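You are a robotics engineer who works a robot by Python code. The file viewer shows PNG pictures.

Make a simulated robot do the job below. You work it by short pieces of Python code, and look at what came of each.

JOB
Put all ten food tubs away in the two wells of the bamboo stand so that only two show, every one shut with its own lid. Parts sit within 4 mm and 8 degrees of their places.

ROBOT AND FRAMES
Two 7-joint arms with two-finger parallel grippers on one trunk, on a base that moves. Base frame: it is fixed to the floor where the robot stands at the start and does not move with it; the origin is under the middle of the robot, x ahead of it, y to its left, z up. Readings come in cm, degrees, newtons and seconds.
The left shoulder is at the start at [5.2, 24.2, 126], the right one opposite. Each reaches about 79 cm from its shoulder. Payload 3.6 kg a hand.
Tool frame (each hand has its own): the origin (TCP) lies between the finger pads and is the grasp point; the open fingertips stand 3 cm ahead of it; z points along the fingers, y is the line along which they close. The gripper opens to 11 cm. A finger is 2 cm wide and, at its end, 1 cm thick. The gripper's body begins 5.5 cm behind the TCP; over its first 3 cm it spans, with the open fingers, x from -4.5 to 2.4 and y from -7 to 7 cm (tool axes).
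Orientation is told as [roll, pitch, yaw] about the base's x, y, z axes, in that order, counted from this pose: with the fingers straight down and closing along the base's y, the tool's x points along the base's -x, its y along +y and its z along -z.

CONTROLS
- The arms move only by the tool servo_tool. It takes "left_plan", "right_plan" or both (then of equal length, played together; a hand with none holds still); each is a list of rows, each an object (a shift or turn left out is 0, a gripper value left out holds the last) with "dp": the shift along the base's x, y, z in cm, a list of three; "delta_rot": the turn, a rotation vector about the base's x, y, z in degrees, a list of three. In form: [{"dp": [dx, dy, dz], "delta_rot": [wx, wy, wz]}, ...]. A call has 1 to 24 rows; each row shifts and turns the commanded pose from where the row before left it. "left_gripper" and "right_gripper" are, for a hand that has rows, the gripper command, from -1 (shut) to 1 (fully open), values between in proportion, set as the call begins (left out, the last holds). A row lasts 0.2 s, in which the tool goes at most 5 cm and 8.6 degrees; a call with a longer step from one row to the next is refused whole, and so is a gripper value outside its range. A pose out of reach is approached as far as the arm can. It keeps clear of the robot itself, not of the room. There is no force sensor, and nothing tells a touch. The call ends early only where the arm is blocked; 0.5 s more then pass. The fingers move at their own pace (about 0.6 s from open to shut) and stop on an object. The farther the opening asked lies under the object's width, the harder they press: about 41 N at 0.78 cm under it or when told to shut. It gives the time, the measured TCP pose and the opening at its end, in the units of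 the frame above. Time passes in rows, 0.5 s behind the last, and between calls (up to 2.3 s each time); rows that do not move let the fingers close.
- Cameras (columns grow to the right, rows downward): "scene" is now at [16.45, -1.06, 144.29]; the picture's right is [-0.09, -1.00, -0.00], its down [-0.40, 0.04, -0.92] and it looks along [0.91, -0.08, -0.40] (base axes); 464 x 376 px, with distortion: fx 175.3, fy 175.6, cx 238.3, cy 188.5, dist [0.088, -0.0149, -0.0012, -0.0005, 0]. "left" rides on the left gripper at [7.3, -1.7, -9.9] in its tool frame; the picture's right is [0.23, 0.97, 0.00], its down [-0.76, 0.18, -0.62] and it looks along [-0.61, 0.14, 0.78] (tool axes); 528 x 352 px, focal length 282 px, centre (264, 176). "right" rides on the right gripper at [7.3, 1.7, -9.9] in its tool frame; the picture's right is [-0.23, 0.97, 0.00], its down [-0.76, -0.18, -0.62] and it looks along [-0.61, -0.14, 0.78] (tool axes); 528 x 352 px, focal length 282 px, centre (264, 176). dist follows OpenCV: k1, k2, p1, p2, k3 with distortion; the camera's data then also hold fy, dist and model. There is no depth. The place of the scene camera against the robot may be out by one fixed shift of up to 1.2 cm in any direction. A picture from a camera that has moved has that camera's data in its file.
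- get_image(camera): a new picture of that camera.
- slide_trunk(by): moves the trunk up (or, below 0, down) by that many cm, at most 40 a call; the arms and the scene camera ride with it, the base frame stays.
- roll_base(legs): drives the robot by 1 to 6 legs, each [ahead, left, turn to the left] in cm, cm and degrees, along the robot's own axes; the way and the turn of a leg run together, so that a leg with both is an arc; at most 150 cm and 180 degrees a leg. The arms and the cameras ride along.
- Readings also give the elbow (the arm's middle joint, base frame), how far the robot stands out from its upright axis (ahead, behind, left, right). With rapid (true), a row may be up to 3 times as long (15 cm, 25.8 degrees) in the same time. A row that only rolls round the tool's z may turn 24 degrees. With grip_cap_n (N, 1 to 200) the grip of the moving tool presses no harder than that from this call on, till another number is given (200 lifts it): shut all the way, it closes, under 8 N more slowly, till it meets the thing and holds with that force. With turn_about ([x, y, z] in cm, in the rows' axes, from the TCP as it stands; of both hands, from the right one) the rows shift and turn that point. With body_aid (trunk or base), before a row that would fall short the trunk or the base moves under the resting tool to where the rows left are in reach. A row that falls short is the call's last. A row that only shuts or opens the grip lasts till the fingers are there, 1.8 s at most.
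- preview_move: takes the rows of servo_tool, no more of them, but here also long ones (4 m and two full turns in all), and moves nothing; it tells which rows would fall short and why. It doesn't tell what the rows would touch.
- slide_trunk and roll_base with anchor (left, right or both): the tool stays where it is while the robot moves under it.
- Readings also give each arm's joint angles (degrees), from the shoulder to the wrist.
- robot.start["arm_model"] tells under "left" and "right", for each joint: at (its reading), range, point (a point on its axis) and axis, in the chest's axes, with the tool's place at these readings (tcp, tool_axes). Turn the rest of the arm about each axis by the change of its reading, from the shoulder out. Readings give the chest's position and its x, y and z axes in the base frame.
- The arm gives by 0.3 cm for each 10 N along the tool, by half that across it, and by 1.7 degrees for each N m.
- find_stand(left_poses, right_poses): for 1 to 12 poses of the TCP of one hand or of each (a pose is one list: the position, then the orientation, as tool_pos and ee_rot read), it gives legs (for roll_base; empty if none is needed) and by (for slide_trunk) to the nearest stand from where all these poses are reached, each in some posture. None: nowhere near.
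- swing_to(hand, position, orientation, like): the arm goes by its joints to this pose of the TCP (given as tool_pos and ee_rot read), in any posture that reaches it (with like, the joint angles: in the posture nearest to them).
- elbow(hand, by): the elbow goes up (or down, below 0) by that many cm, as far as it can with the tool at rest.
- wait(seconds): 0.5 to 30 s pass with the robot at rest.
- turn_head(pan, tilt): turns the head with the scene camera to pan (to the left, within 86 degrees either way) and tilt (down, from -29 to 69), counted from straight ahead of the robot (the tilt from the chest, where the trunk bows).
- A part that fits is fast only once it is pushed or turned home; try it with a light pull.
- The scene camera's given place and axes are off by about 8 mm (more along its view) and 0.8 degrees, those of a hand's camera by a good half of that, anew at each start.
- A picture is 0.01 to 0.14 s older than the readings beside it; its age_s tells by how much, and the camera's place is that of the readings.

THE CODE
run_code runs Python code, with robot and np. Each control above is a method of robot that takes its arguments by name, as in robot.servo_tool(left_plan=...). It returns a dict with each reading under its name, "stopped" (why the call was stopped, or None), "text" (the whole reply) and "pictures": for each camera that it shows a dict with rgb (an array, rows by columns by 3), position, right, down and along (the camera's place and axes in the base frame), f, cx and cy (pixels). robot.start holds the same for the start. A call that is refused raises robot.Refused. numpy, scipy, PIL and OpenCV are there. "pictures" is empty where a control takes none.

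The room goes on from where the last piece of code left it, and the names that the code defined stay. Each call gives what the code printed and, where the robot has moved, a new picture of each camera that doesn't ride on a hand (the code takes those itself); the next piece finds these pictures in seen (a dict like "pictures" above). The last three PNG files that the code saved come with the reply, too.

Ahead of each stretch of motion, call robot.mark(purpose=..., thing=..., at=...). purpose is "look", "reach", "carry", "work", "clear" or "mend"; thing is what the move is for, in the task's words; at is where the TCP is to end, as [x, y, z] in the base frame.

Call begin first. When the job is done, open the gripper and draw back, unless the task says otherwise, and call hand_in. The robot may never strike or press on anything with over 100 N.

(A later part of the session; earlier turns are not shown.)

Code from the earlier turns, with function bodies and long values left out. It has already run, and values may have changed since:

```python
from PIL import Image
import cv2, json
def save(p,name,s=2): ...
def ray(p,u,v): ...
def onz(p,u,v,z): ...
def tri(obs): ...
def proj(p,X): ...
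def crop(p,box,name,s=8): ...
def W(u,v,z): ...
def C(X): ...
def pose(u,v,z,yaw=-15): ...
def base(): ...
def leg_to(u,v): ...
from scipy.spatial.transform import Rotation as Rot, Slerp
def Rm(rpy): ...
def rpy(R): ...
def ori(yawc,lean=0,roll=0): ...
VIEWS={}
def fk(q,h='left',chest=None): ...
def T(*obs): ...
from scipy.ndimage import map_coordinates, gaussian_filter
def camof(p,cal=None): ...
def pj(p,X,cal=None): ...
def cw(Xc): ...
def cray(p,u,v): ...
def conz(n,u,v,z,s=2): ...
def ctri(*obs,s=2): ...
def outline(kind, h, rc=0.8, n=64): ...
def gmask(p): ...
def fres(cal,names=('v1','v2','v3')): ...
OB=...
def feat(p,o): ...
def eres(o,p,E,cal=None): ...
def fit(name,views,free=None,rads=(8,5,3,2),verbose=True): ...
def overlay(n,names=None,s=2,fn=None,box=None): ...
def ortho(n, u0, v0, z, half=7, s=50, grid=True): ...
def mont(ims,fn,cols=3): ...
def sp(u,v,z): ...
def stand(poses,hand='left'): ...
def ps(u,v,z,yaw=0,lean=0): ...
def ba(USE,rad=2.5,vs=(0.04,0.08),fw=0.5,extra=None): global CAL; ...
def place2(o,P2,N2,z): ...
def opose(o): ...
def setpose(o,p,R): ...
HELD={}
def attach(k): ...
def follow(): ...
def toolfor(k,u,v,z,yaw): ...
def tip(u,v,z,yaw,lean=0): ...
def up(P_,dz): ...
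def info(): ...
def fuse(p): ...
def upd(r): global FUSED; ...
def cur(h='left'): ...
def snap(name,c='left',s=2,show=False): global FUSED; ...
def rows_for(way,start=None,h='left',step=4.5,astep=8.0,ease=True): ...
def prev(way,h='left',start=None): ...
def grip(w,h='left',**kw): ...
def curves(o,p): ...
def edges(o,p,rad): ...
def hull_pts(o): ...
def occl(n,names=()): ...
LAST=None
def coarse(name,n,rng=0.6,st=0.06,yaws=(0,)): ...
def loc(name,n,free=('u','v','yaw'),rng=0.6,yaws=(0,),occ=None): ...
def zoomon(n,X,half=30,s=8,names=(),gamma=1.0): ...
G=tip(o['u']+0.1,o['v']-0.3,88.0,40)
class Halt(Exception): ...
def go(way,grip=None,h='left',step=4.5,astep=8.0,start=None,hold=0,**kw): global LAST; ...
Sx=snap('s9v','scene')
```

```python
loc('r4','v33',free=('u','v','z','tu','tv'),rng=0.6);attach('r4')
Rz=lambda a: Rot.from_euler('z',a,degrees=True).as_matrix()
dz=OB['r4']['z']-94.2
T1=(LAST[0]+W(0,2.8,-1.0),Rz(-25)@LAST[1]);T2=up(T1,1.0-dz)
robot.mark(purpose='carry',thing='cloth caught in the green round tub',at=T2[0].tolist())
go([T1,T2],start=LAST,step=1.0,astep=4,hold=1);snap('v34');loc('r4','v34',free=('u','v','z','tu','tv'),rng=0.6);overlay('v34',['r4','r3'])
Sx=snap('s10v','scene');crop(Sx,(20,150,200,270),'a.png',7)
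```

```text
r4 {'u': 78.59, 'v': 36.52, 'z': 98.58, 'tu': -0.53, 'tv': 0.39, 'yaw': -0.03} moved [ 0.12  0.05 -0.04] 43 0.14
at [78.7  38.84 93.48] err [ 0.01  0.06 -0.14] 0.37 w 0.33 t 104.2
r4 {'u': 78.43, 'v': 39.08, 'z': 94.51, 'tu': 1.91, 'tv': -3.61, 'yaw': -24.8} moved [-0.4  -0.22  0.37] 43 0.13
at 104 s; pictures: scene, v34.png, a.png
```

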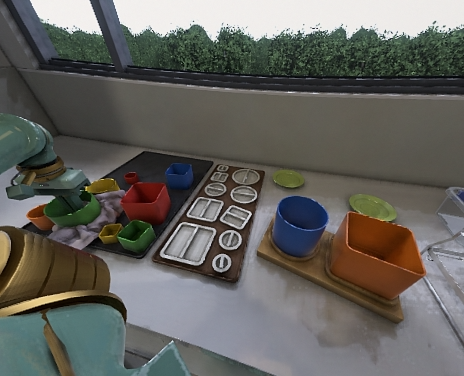

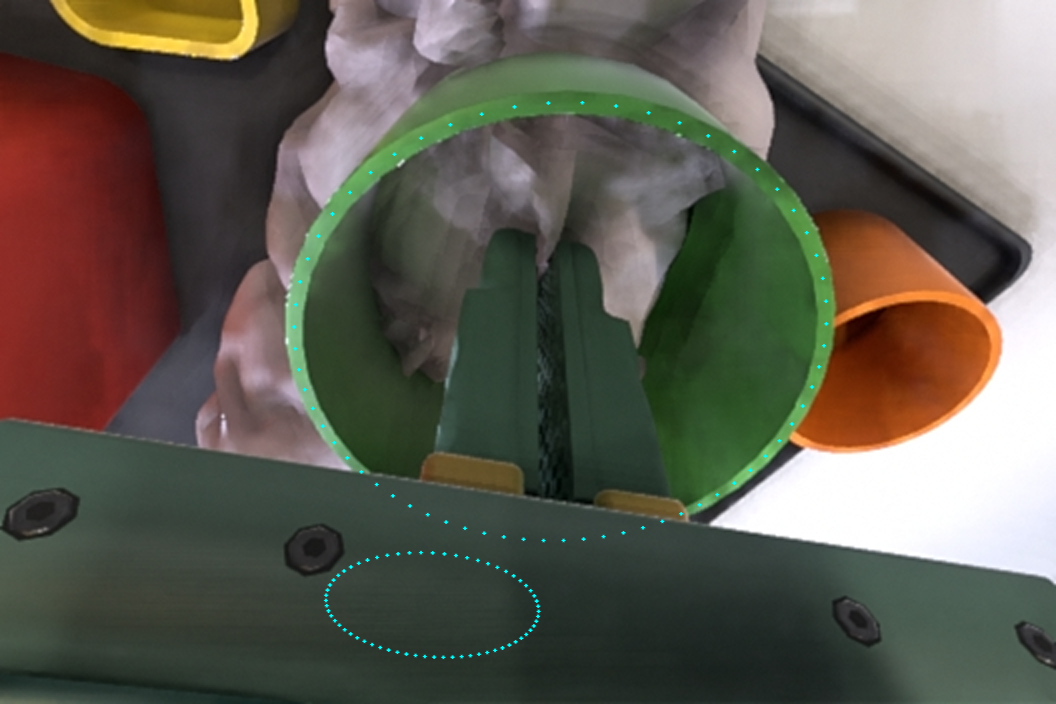

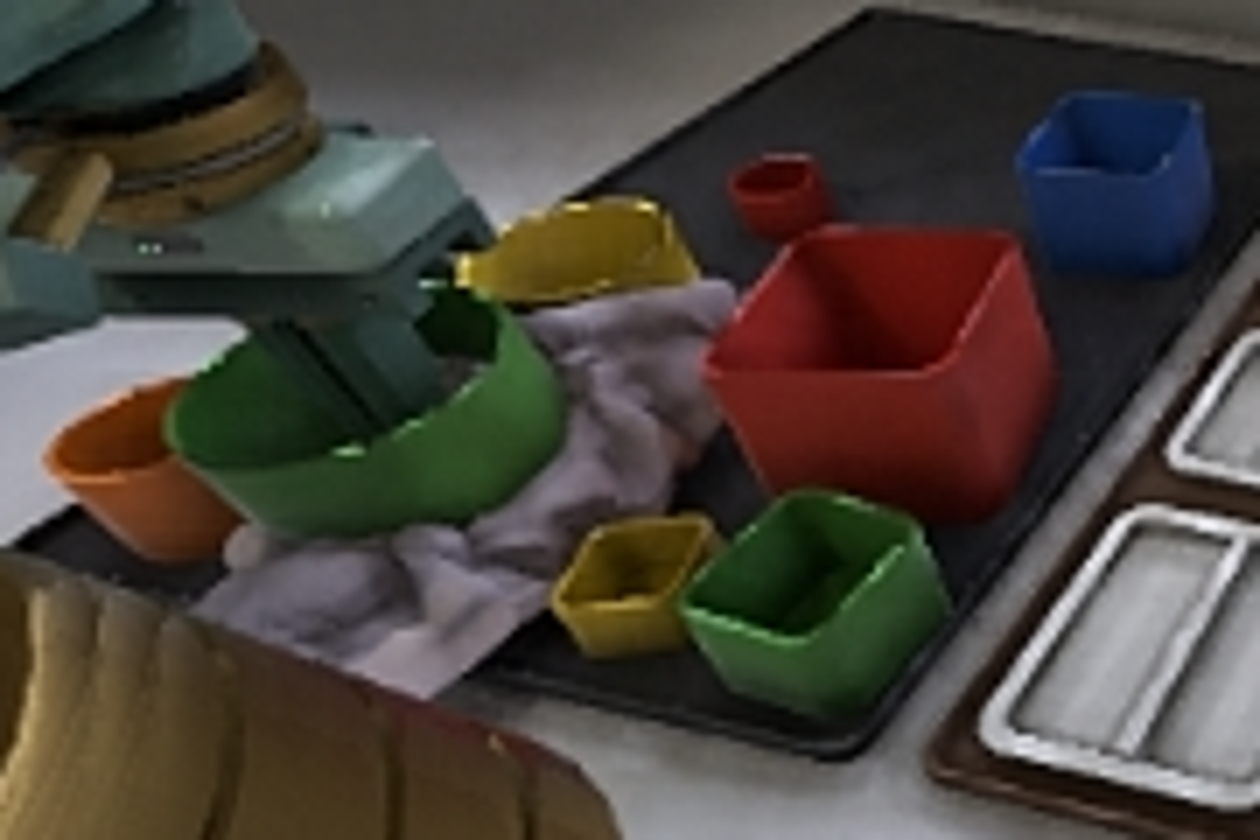

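```python
robot.mark(purpose='clear',thing='cloth caught in the green round tub',at=up(cur(),9)[0].tolist())
grip(2.6,grip_cap_n=200);HELD.clear()
go([up(cur(),7)],step=3)
robot.mark(purpose='reach',thing='lid of the smallest square tub',at=tip(119,10.1,86.2,0,18)[0].tolist())
go([(W(79,31,103),ori(15,-6))],grip=1.6,hold=1);info();snap('v35')
OB['r4'].update(tu=0,tv=0,z=94.2);loc('r4','v35',free=('u','v','z','tu','tv'),rng=1.0)
loc('s1','v35',yaws=(-6,-3,0,3,6));loc('s2','v35');loc('s4','v35');overlay('v35',s=3)
```

```text
grip 2.61 [78.62 38.7  93.49] [0.2, -0.3, -0.1]
at [ 78.68  38.75 100.51] err [0.06 0.06 0.02] 0.0 w 2.61 t 106.2
at [ 79.15  31.06 103.  ] err [0.15 0.06 0.  ] 0.42 w 1.61 t 107.6
q [91.4, 129.3, -69.1, 113.3, 152.8, -131.8, 80.1] elbow [ 53.01  36.92 116.65] trunk -13.2
r4 {'u': 79.05, 'v': 39.38, 'z': 94.09, 'tu': 0.24, 'tv': 0.12, 'yaw': -24.8} moved [ 0.62  0.3  -0.11] 39 0.08
s1 {'u': 76.86, 'v': 28.56, 'z': 88.2, 'yaw': 21.74, 'tu': 0, 'tv': 0} moved [-0.09  0.27  0.  ] 64 0.1
s2 {'u': 77.03, 'v': 20.7, 'z': 90.19, 'yaw': -4.6} moved [0. 0. 0.] 25 0.07
s4 {'u': 87.29, 'v': 24.13, 'z': 94.19, 'yaw': 13.7} moved [-0.02  0.01  0.  ] 45 0.1
at 108 s; pictures: scene, v35.png
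```

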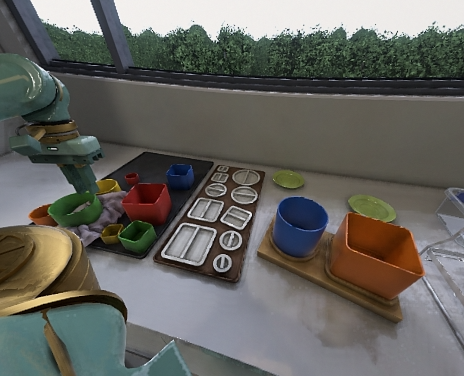

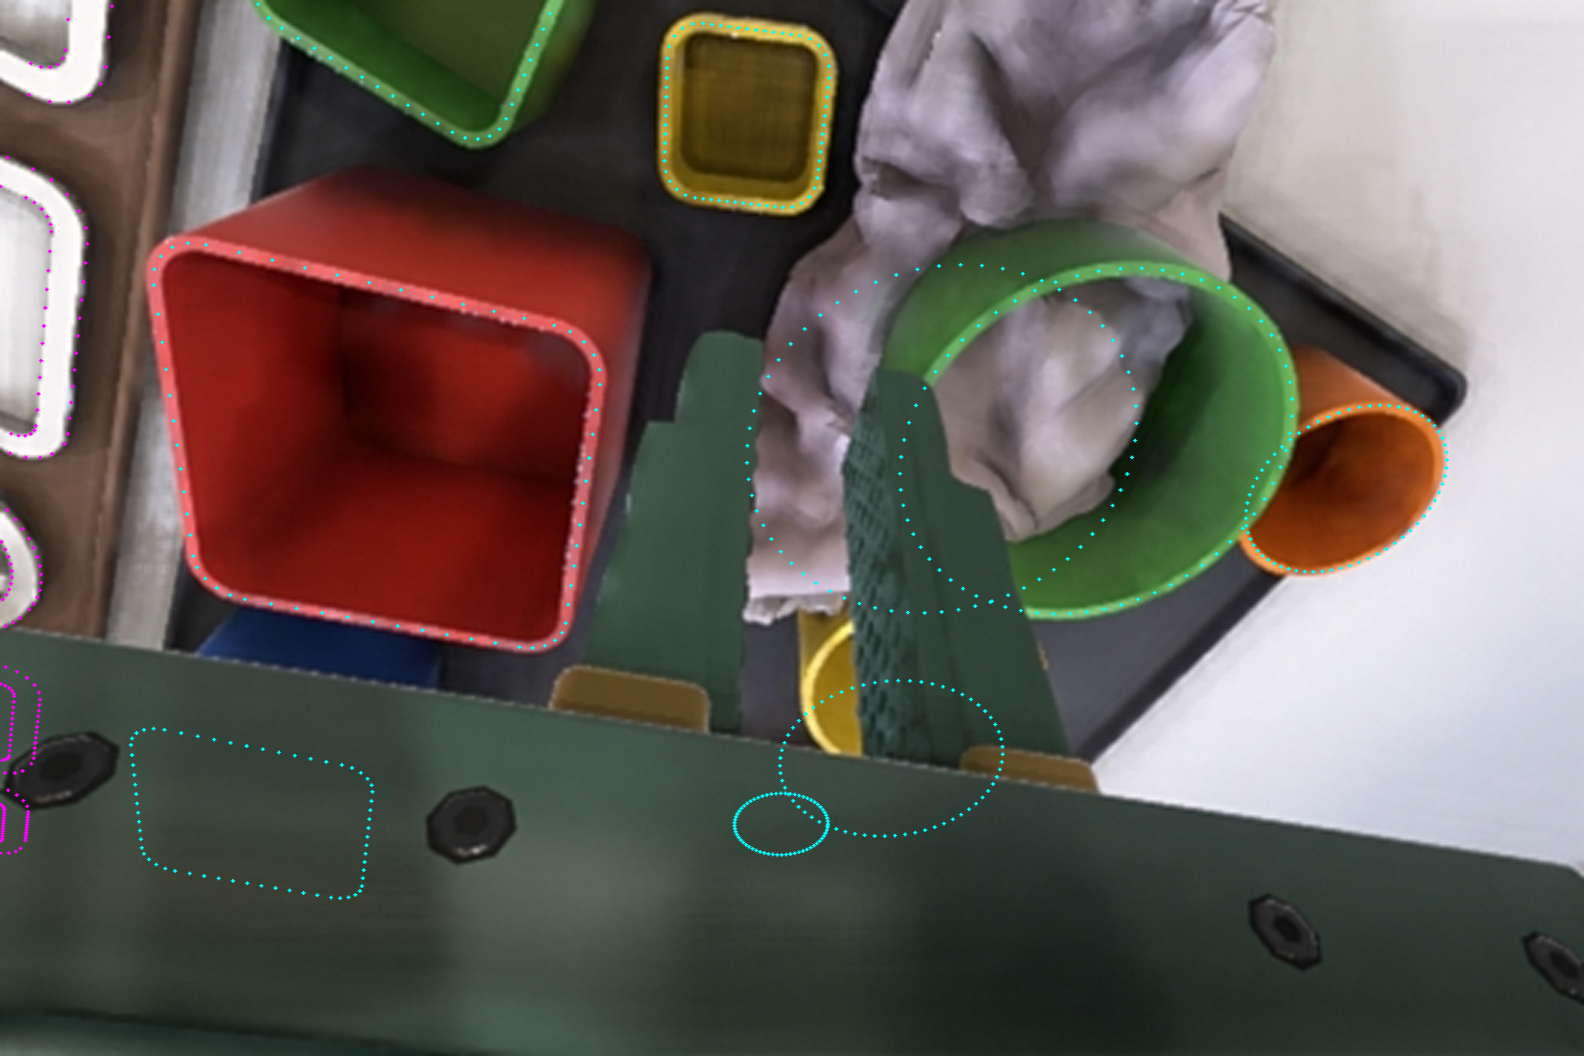

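```python
OB.pop('t',None);OB['r3'].update(u=89.3,v=40.8);loc('r3','v35',rng=1.5)
o=OB['S1'];LS=18
G=tip(o['u']+0.4,o['v'],86.1,o['yaw'],LS)
way=[tip(100,16,99,5,8),up(G,3.0)]
print(prev(way+[G]))
go(way,hold=2);info();snap('v36');loc('S1','v36');loc('S2','v36');overlay('v36',['S1','S2','R5'],s=3)
```

```text
r3 {'u': 88.94, 'v': 41.17, 'z': 92.19} moved [-0.36  0.37  0.  ] 10 0.12
every row is in reach
at [118.41   9.96  91.9 ] err [-0.06 -0.13 -0.05] 0.19 w 1.61 t 110.6
q [88.6, 54.3, -65.7, 43.9, 96.7, -91.3, 45.0] elbow [ 84.29  16.21 108.96] trunk -13.2
S1 {'u': 118.94, 'v': 10.02, 'z': 86.39, 'yaw': -0.81} moved [-0.06 -0.06  0.  ] 100 0.13
S2 {'u': 111.98, 'v': 9.2, 'z': 86.39, 'yaw': -0.81} moved [-0.03 -0.04  0.  ] 22 0.16
at 111 s; pictures: scene, v36.png
```

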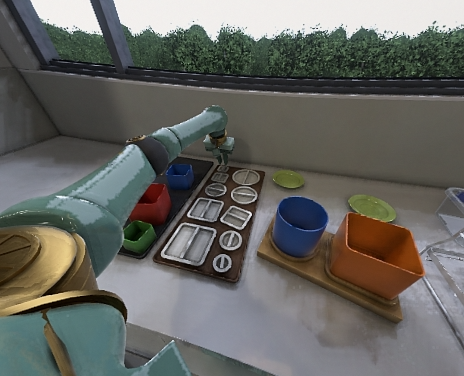

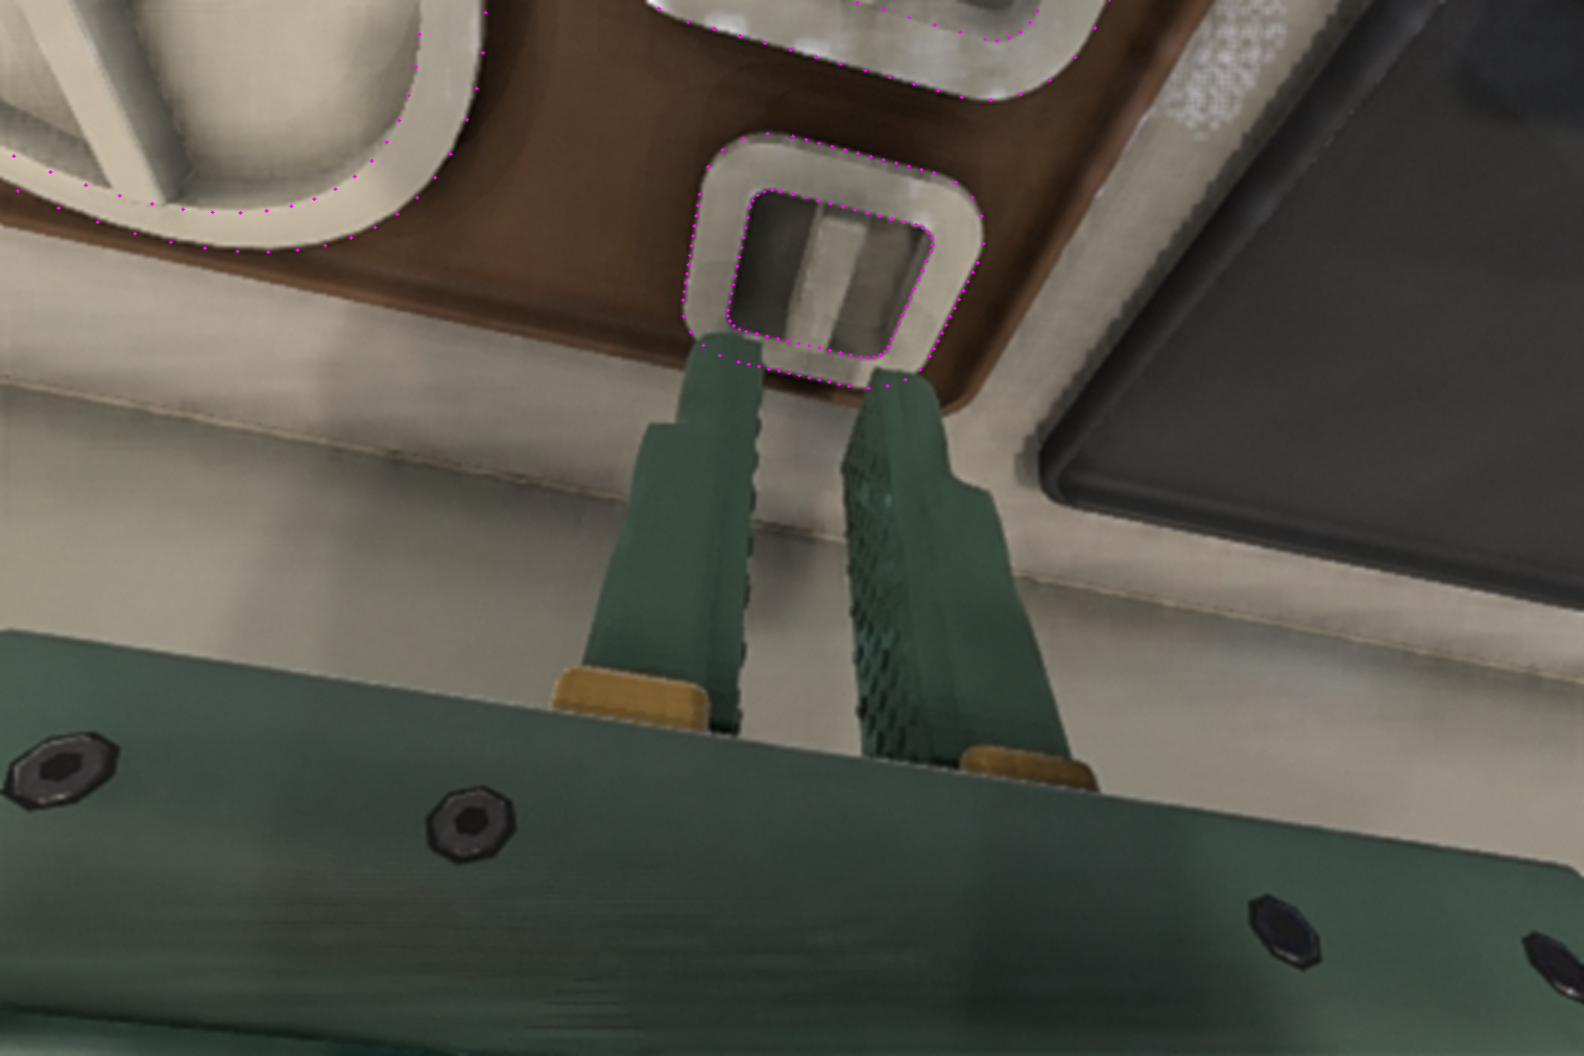

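```python
o=OB['S1'];G=tip(o['u']+0.25,o['v'],86.4,o['yaw'],LS)
go([(*up(G,0.8),2),(*G,0.5)],hold=1);snap('v37');print('tipz',C(cur()[0]+3*cur()[1][:,2]));loc('S1','v37',free=('u','v','yaw','z'),rng=0.3)
grip(0.9);snap('v38');print('tipz',C(cur()[0]+3*cur()[1][:,2]));loc('S1','v38',free=('u','v','yaw','z'),rng=0.3)
mont([zoomon(n,W(o['u'],o['v'],86.4),48,7,['S1']) for n in['v37','v38']],'a.png',2)
```

```text
at [118.29  10.25  89.71] err [0.02 0.22 0.46] 0.4 w 1.61 t 111.9
tipz [119.25  10.22  86.85]
S1 {'u': 119.0, 'v': 10.1, 'z': 86.49, 'yaw': -0.46} moved [0.06 0.08 0.1 ] 61 0.26
grip 0.87 [118.31  10.09  89.34] [0.1, -18.4, -15.8]
tipz [119.23  10.11  86.51]
S1 {'u': 119.03, 'v': 10.15, 'z': 86.39, 'yaw': -0.76} moved [ 0.04  0.05 -0.11] 54 0.17
at 113 s; pictures: scene, a.png
```

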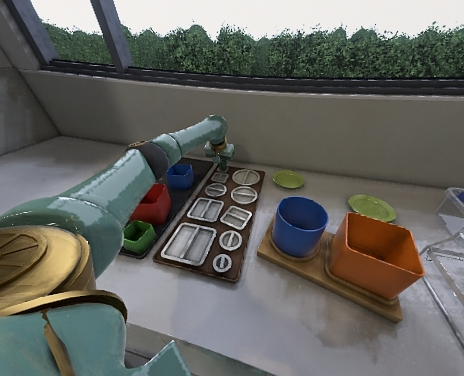

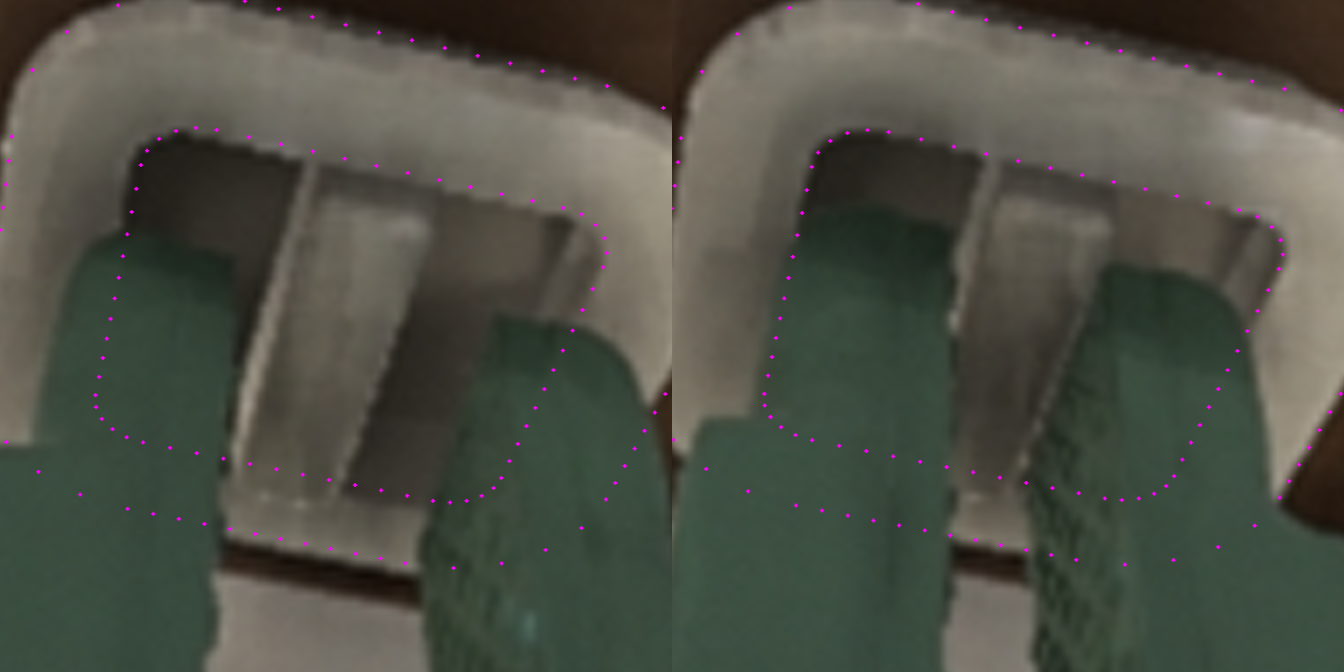

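```python
go([up(LAST,-0.35)],start=LAST,step=0.5);grip(0);snap('v39');loc('S1','v39',free=('u','v','yaw','z'),rng=0.3);print(attach('S1'))
s1=OB['s1']
robot.mark(purpose='carry',thing='lid of the smallest square tub',at=W(s1['u'],s1['v'],91).tolist())
go([up(cur(),3)],step=2);snap('v40');OB['S1'].update(t=0.25);loc('S1','v40',free=('u','v','yaw','z','tu','tv'),rng=0.3);print(attach('S1'))
mont([zoomon(n,opose(OB['S1'])[0],70,5,['S1']) for n in['v40']],'a.png',1)
for k in(0,-90,90):
    Tg=toolfor('S1',s1['u'],s1['v'],90.3,s1['yaw']+k);print(k,prev([toolfor('S1',100,14,98,k/3),up(Tg,8),Tg,up(Tg,-2.5)]))
```

```text
at [118.3   10.13  89.04] err [0.03 0.1  0.14] 0.32 w 0.87 t 113.3
grip 0.7 [118.3   10.28  89.04] [0.1, -18.3, -15.8]
S1 {'u': 119.07, 'v': 10.18, 'z': 86.36, 'yaw': -0.85} moved [ 0.04  0.03 -0.03] 45 0.17
[0.18 0.01 2.73]
at [118.27  10.29  92.01] err [-0.12  0.12  0.01] 0.02 w 0.7 t 115.0
S1 {'u': 118.86, 'v': 10.33, 'z': 89.6, 'yaw': -2.36, 'tu': -1.91, 'tv': -8.6} moved [-0.01 -0.01  0.22] 43 0.2
[0.12 0.   2.51]
0 every row is in reach
-90 every row is in reach
90 every row is in reach
at 115 s; pictures: scene, a.png
```

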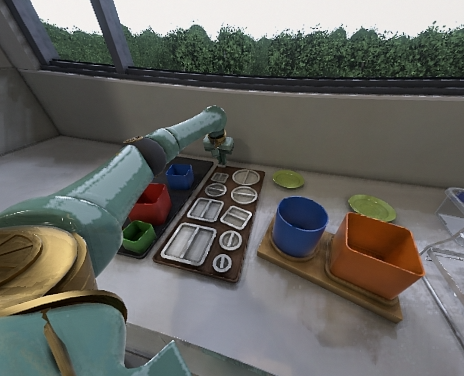

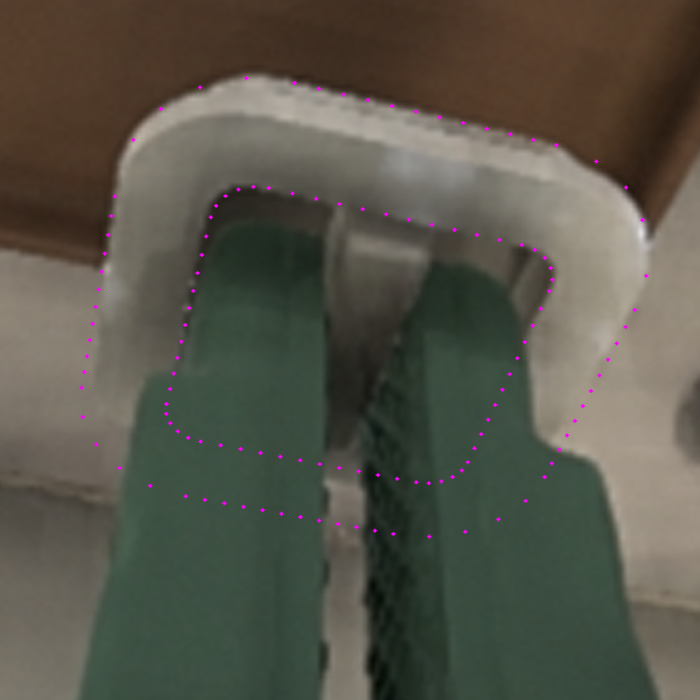

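```python
def cmp(n1,n2,box,fn='a.png',s=5):
    a,b=[cv2.resize(VIEWS[n]['rgb'][box[1]:box[3],box[0]:box[2]],None,fx=s,fy=s,interpolation=cv2.INTER_CUBIC) for n in(n1,n2)]
    def e(x):
        g=gaussian_filter(x.astype(float).mean(2),2.0);gy,gx=np.gradient(g);m=np.hypot(gx,gy);return np.clip(m/np.percentile(m,98),0,1)*255
    c=np.stack([e(a),e(b),e(b)],2).astype(np.uint8);Image.fromarray(np.hstack([a,b,c])).save(fn)
cmp('v39','v40',(215,80,335,190),s=4)
```

```text
at 115 s; pictures: a.png
```

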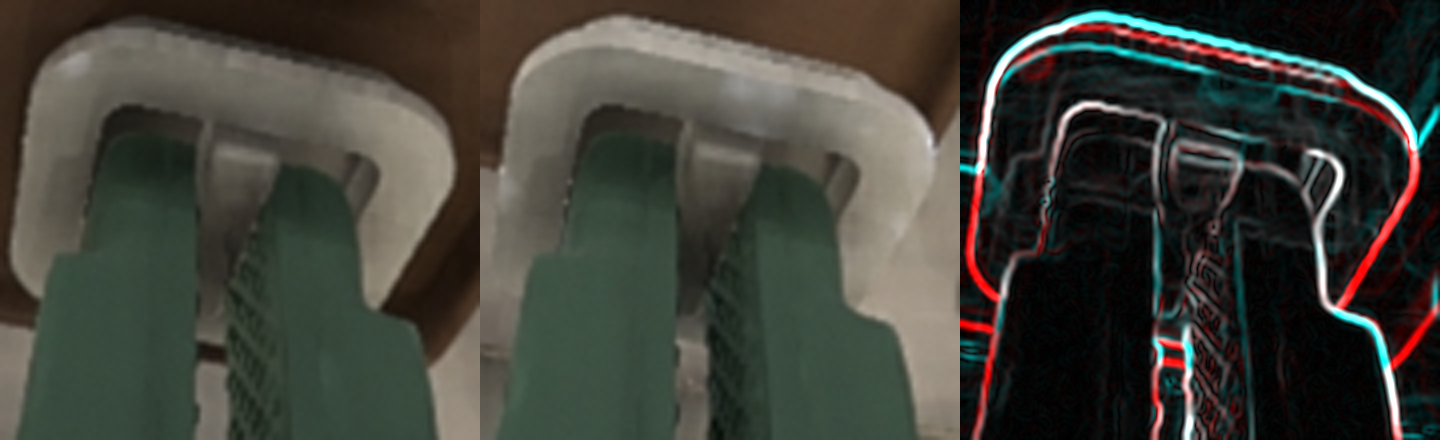

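```python
_edges1=edges
def edges(o,p,rad):
    E=_edges1(o,p,rad)
    if o['type']=='lid' and o.get('t',0.2)>0 and len(E):
        X,N,_=curves(o,p)[0];d=np.array(p['position'])-X; f=(d*N).sum(1)/np.linalg.norm(d,axis=1)>0.12
        E=E[~((E[:,0]==0)&f[E[:,1].astype(int)])]
    return E
def attach_at(k,n):
    p=VIEWS[n];q,Q=opose(OB[k]);HELD[k]=(p['tR'].T@(q-p['tp']),p['tR'].T@Q);follow();return HELD[k][0]
OB['S1'].update(u=119.07,v=10.18,z=86.38,yaw=-0.85,tu=0,tv=0,t=0.3)
loc('S1','v39',free=('u','v','yaw','z'),rng=0);print(attach_at('S1','v39'))
Tg=toolfor('S1',s1['u'],s1['v'],90.8,s1['yaw'])
way=[toolfor('S1',104,13,97.5,5),toolfor('S1',80,26,98,s1['yaw']),up(Tg,6),Tg]
print(prev(way))
go(way,hold=2);info();snap('v41');loc('s1','v41',occ=['S1']);overlay('v41',['s1','S1','s2','s4'],s=3)
```

```text
S1 {'u': 119.09, 'v': 10.18, 'z': 86.35, 'yaw': -0.56, 'tu': 0, 'tv': 0} moved [ 0.02  0.   -0.03] 26 0.15
[0.17 0.02 2.74]
every row is in reach
at [76.29 28.3  93.61] err [0.07 0.01 0.16] 0.2 w 0.7 t 121.0
q [87.4, 16.4, 90.4, 140.8, -14.7, -135.7, -49.1] elbow [ 85.07   1.65 105.47] trunk -13.0
s1 {'u': 76.9, 'v': 28.58, 'z': 88.2, 'yaw': 20.63, 'tu': 0, 'tv': 0} moved [0.03 0.02 0.  ] 28 0.13
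at 121 s; pictures: scene, v41.png
```

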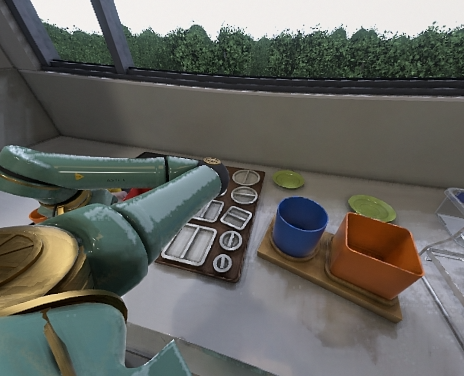

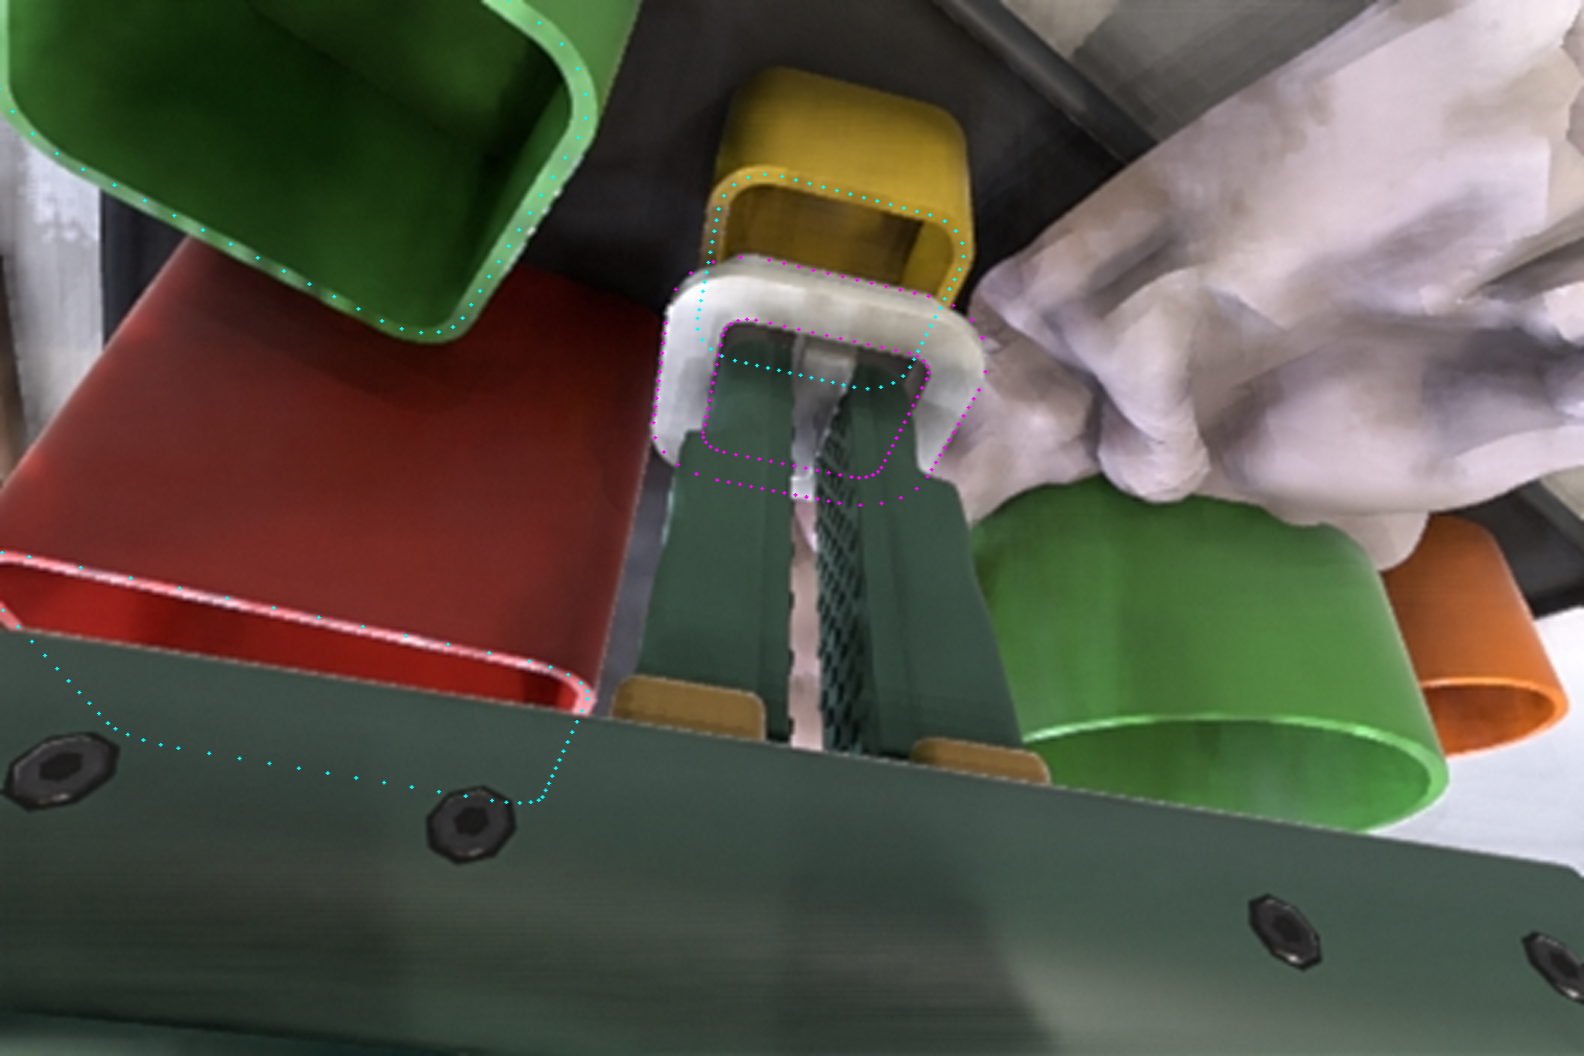

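```python
fit('s1',['v35','v41'],free=['u','v','yaw','z'],rads=(2,2))
loc('s1','v41',rng=0);s1=OB['s1'];yw=21.2
go([toolfor('S1',s1['u'],s1['v'],89.65,yw)],step=1,hold=1);snap('v42');loc('s1','v42',free=('u','v'),rng=0,occ=['S1'])
print({k:round(OB['S1'][k],2) for k in('u','v','z','yaw','tu','tv')})
mont([zoomon('v42',opose(OB['S1'])[0],70,6,['s1','S1'])],'a.png',1)
```

```text
s1 {'u': 76.86, 'v': 28.56, 'z': 88.25, 'h': 2.05, 'yaw': 21.39, 'rc': 0.85, 'H': 2.7, 'tu': 0, 'tv': 0} {'v35': (64, 0.12), 'v41': (28, 0.22)}
s1 {'u': 76.87, 'v': 28.56, 'z': 88.25, 'yaw': 20.62, 'tu': 0, 'tv': 0} moved [ 0.01 -0.    0.  ] 28 0.15
at [76.29 28.31 92.27] err [ 0.07  0.02 -0.03] 0.13 w 0.7 t 122.0
s1 {'u': 76.8, 'v': 28.56, 'z': 88.25, 'yaw': 20.62, 'tu': 0, 'tv': 0} moved [-0.06  0.    0.  ] 21 0.24
{'u': 76.92, 'v': 28.52, 'z': 89.6, 'yaw': 21.23, 'tu': 0.04, 'tv': 0.13}
at 122 s; pictures: scene, a.png
```

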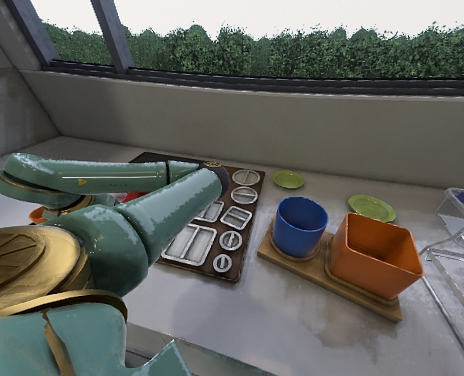

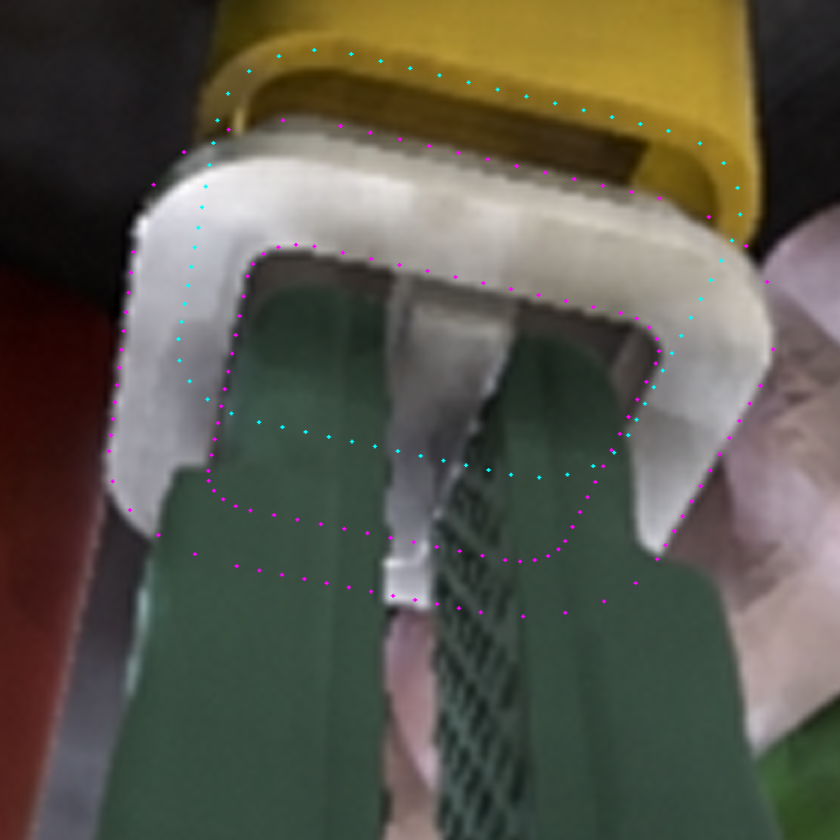

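```python
def show(k): print(k,{q:round(OB[k].get(q,0),2) for q in('u','v','z','yaw','tu','tv')})
robot.mark(purpose='work',thing='lid of the smallest square tub',at=toolfor('S1',76.83,28.56,88.55,21)[0].tolist())
go([toolfor('S1',76.83,28.56,89.4,21),toolfor('S1',76.83,28.56,88.3,21)],step=0.5,hold=1);snap('v43');show('S1')
mont([zoomon('v43',opose(OB['S1'])[0],70,6,['s1','S1'])],'a.png',1)
```

```text
at [76.18 28.25 91.22] err [ 0.   -0.04  0.27] 0.62 w 0.7 t 123.3
S1 {'u': 76.9, 'v': 28.53, 'z': 88.57, 'yaw': 20.7, 'tu': 0.29, 'tv': -0.45}
at 123 s; pictures: scene, a.png
```

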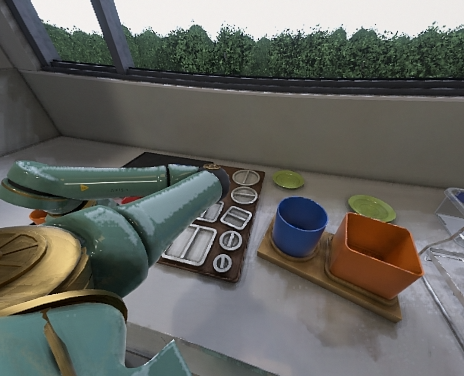

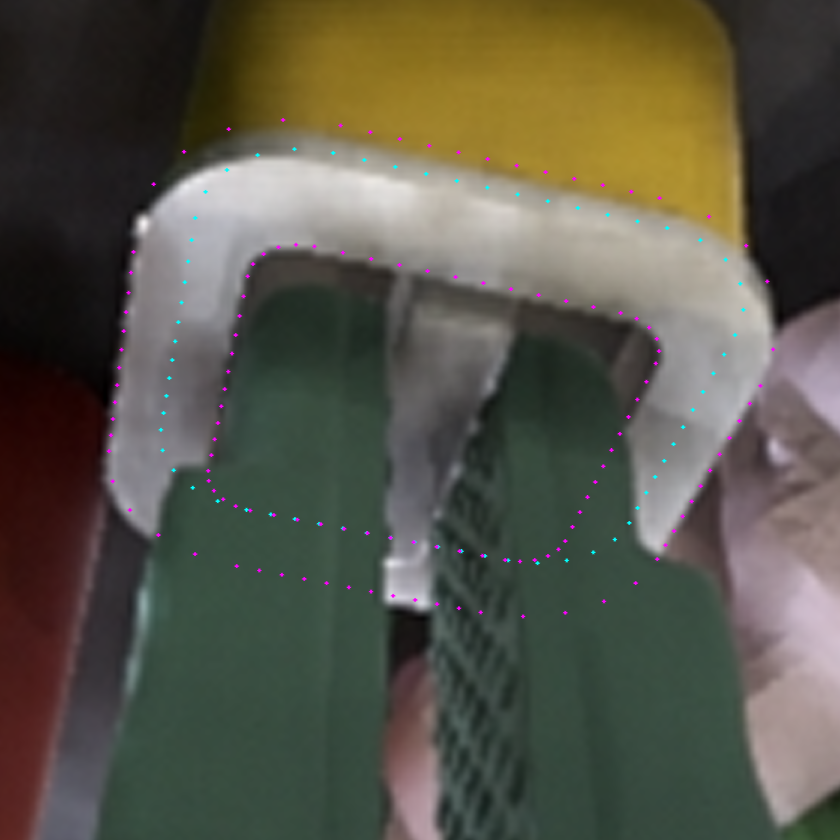

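```python
go([up(LAST,-0.65)],start=LAST,step=0.4,hold=1);snap('v44');show('S1')
go([up(LAST,0.85+2.0)],start=LAST,step=1.0,hold=1);snap('v45');show('S1')
cmp('v43','v44',(205,40,345,190),s=3,fn='a.png');cmp('v44','v45',(205,40,345,190),s=3,fn='b.png')
```

```text
at [76.15 28.22 91.06] err [-0.03 -0.07  0.76] 0.85 w 0.7 t 124.4
S1 {'u': 76.82, 'v': 28.52, 'z': 88.37, 'yaw': 20.81, 'tu': 0.43, 'tv': -0.62}
at [76.13 28.13 93.18] err [-0.05 -0.16  0.03] 0.34 w 0.7 t 125.7
S1 {'u': 76.77, 'v': 28.43, 'z': 90.52, 'yaw': 20.75, 'tu': 0.08, 'tv': -0.23}
at 126 s; pictures: scene, a.png, b.png
```

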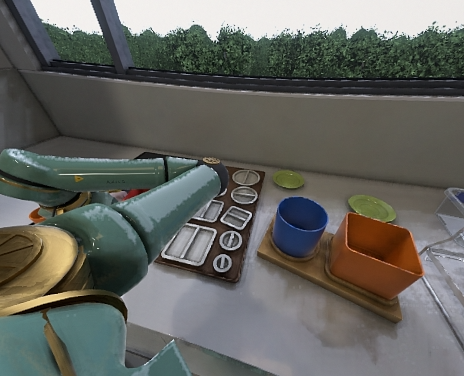

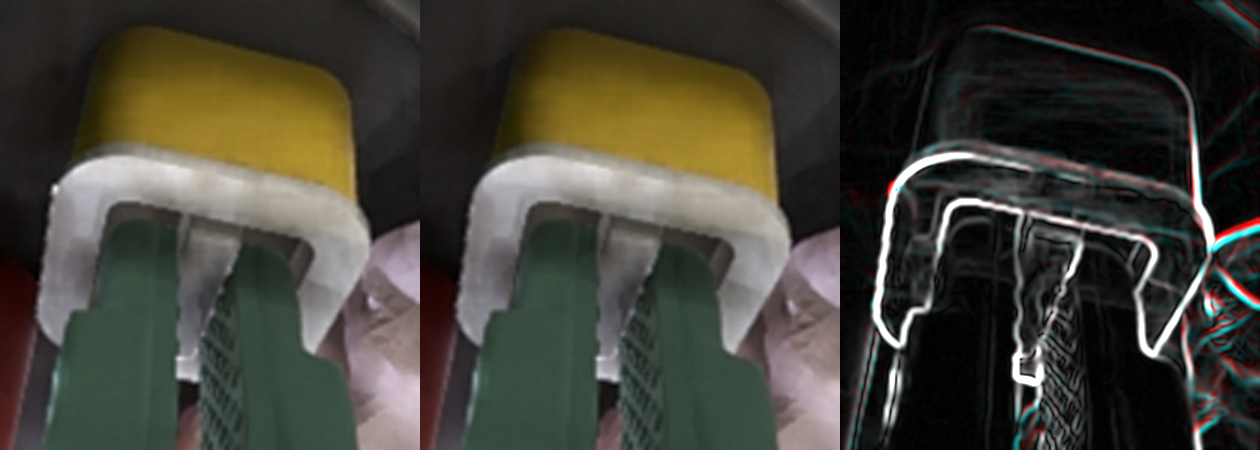

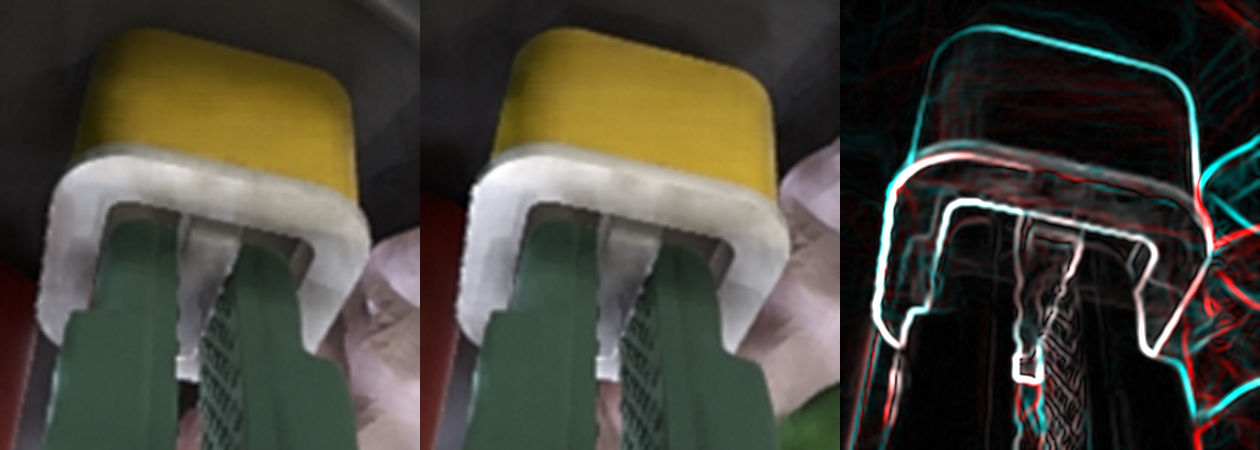

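```python
def tubunder(lid,tub):
    L_=OB[lid];p,R=opose(L_);setpose(OB[tub],p-0.25*R[:,2],R);attach(tub)
tubunder('S1','s1');s2=OB['s2']
robot.mark(purpose='carry',thing='smallest square tub, shut',at=toolfor('S1',s2['u'],s2['v'],88.75,s2['yaw'])[0].tolist())
way=[up(cur(),3.6),toolfor('S1',s2['u'],s2['v'],94.1,s2['yaw'])]
print(prev(way+[up(way[-1],-5.5)]))
go(way,step=3,hold=2);info();snap('v46');loc('s2','v46',occ=['S1','s1'],rng=0.3);show('S1');overlay('v46',['s2','S1','s4'])
```

```text
left hand would fall short: row 2, 3, 4 (row 2: joint 4 at its end (1 is at the shoulder); short by 0.9 cm and 3.0 degrees; the last pose is in reach with the trunk moved by 10.0 cm; with body_aid the robot looks for a place from which the rows are in reach)
clock: 126.9
left_tool_pos: [80.23, 4.82, 96.79]
left_ee_rot: [-0.3, -18.2, -4.7]
left_gripper_width: 0.7
left_joint angles: [92.4, 14.6, 82.6, 144.0, -18.4, -144.2, -55.6]
left_elbow: [82.41, -21.5, 108.48]
left hand out of reach, approached as far as the arm can: row 4 (row 4: joint 4 at its end (1 is at the shoulder); short by 1.2 cm and 3.0 degrees)
right_tool_pos: [32.92, -75.89, 100.03]
right_ee_rot: [-0.1, 0.0, -45.3]
right_gripper_width: 11.0
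right_joint angles: [87.3, 77.6, -61.7, 117.4, 141.7, -131.2, 87.3]
right_elbow: [5.24, -70.41, 111.94]
left joints allow a turn about the tool's z of: [130.0, -270.0]
trunk travel left (down, up): [-24.3, 52.0]
robot x, y, heading: [30.43, -18.97, -45.6]
stands out: [47.0, 30.6, 56.4, 61.0]
chest position: [35.94, -24.13, 113.15]
chest axes: [[0.6887, -0.6961, -0.2027], [0.7108, 0.7034, -0.0003], [0.1428, -0.1439, 0.9792]]
head pan, tilt: [44.9, 38.0]
at [76.25 25.42 96.79] err [-0.08  4.68  0.04] 15.01 w 0.7 t 126.9
Traceback (most recent call last):
  File "code61", line 8, in <module>
    go(way,step=3,hold=2);info();snap('v46');loc('s2','v46',occ=['S1','s1'],rng=0.3);show('S1');overlay('v46',['s2','S1','s4'])
    ~~^^^^^^^^^^^^^^^^^^^
  File "code47", line 8, in go
    if r.get('stopped') or 'out of reach' in r['text']: LAST=cur(h); raise Halt('stopped')
                                                                     ^^^^^^^^^^^^^^^^^^^^^
Halt: stopped
at 127 s; pictures: scene
```

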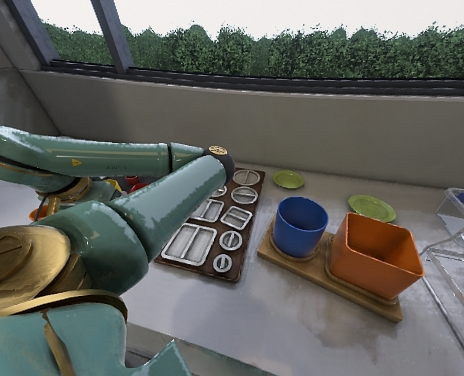

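```python
_go1=go
def go(way,grip=None,h='left',step=4.5,astep=8.0,start=None,hold=0,**kw):
    rows=rows_for(way,start,h,step,astep)
    if len(rows)>24: t=prev(way,h,start)
    else: t=robot.preview_move(**{h+'_plan':rows})['text']
    if 'every row is in reach' not in t: raise Halt(t)
    return _go1(way,grip,h,step,astep,start,hold,**kw)
upd(robot.slide_trunk(by=13,anchor='left'));info()
Tg=toolfor('S1',s2['u'],s2['v'],94.1,s2['yaw'])
print(prev([Tg,up(Tg,-5.5)]))
go([Tg],step=3,hold=2);info();snap('v46');loc('s2','v46',occ=['S1','s1'],rng=0.3);show('S1');overlay('v46',['s2','S1','s4'])
```

```text
q [73.8, 1.1, 106.4, 137.4, -3.9, -122.0, -55.5] elbow [ 77.97  -3.76 113.44] trunk -0.2
every row is in reach
at [76.24 20.76 96.87] err [-0.08  0.02  0.12] 0.42 w 0.7 t 130.8
q [74.4, -5.4, 106.3, 141.2, -0.3, -127.7, -64.2] elbow [ 76.4   -6.95 113.72] trunk -0.2
s2 {'u': 77.12, 'v': 20.59, 'z': 90.19, 'yaw': -4.78} moved [ 0.1  -0.11  0.  ] 39 0.23
S1 {'u': 76.94, 'v': 20.67, 'z': 94.24, 'yaw': -4.94, 'tu': -0.21, 'tv': 0.13}
at 131 s; pictures: scene, v46.png
```

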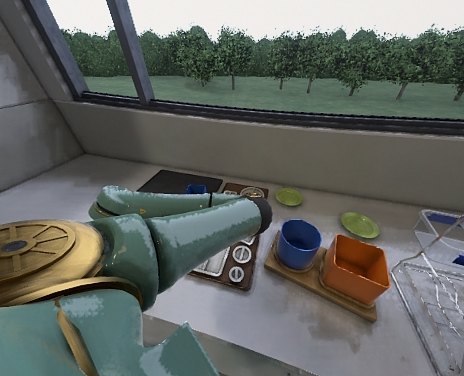

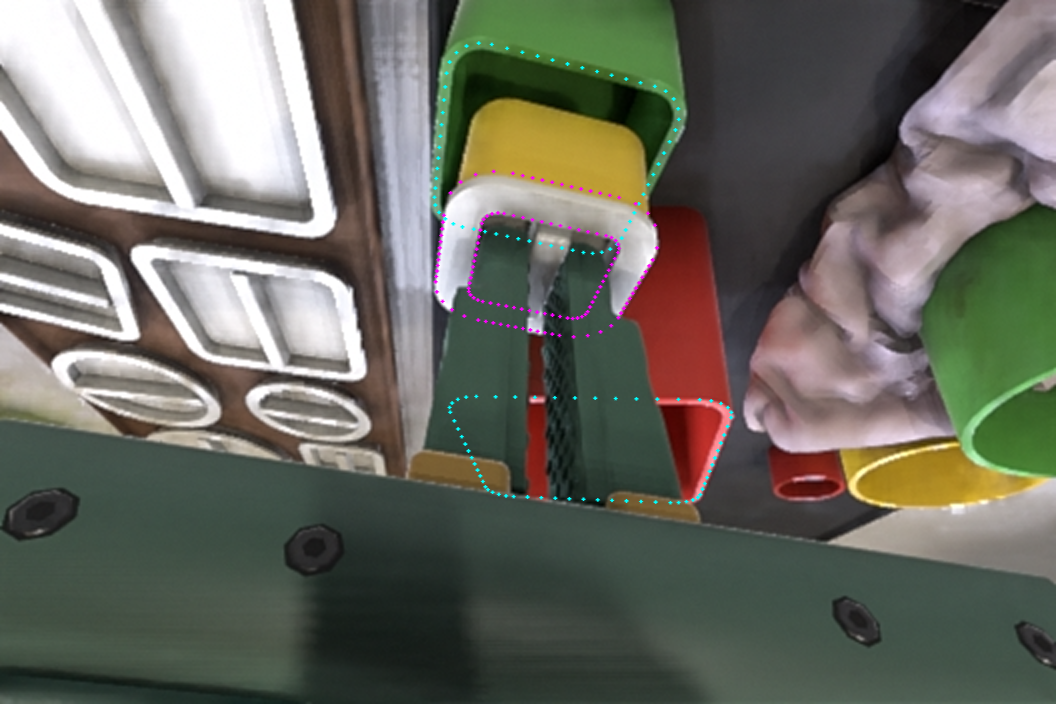

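```python
c=(77.09,20.62)
go([toolfor('S1',*c,92.5,-4.7),(*toolfor('S1',*c,89.6,-4.7),2),(*toolfor('S1',*c,88.6,-4.7),0.6)],step=2,hold=1);snap('v47');show('S1')
loc('s2','v47',occ=['S1'],rng=0.3);overlay('v47',['s2','S1']);info()
```

```text
at [76.37 20.8  91.43] err [-0.02  0.14  0.18] 0.16 w 0.7 t 132.3
S1 {'u': 77.06, 'v': 20.73, 'z': 88.78, 'yaw': -4.64, 'tu': 0.06, 'tv': -0.14}
s2 {'u': 77.11, 'v': 20.68, 'z': 90.19, 'yaw': -4.75} moved [-0.02  0.09  0.  ] 20 0.16
q [68.2, -8.1, 113.3, 135.4, 6.0, -119.6, -64.9] elbow [ 74.06  -7.55 110.36] trunk -0.2
at 132 s; pictures: scene, v47.png
```

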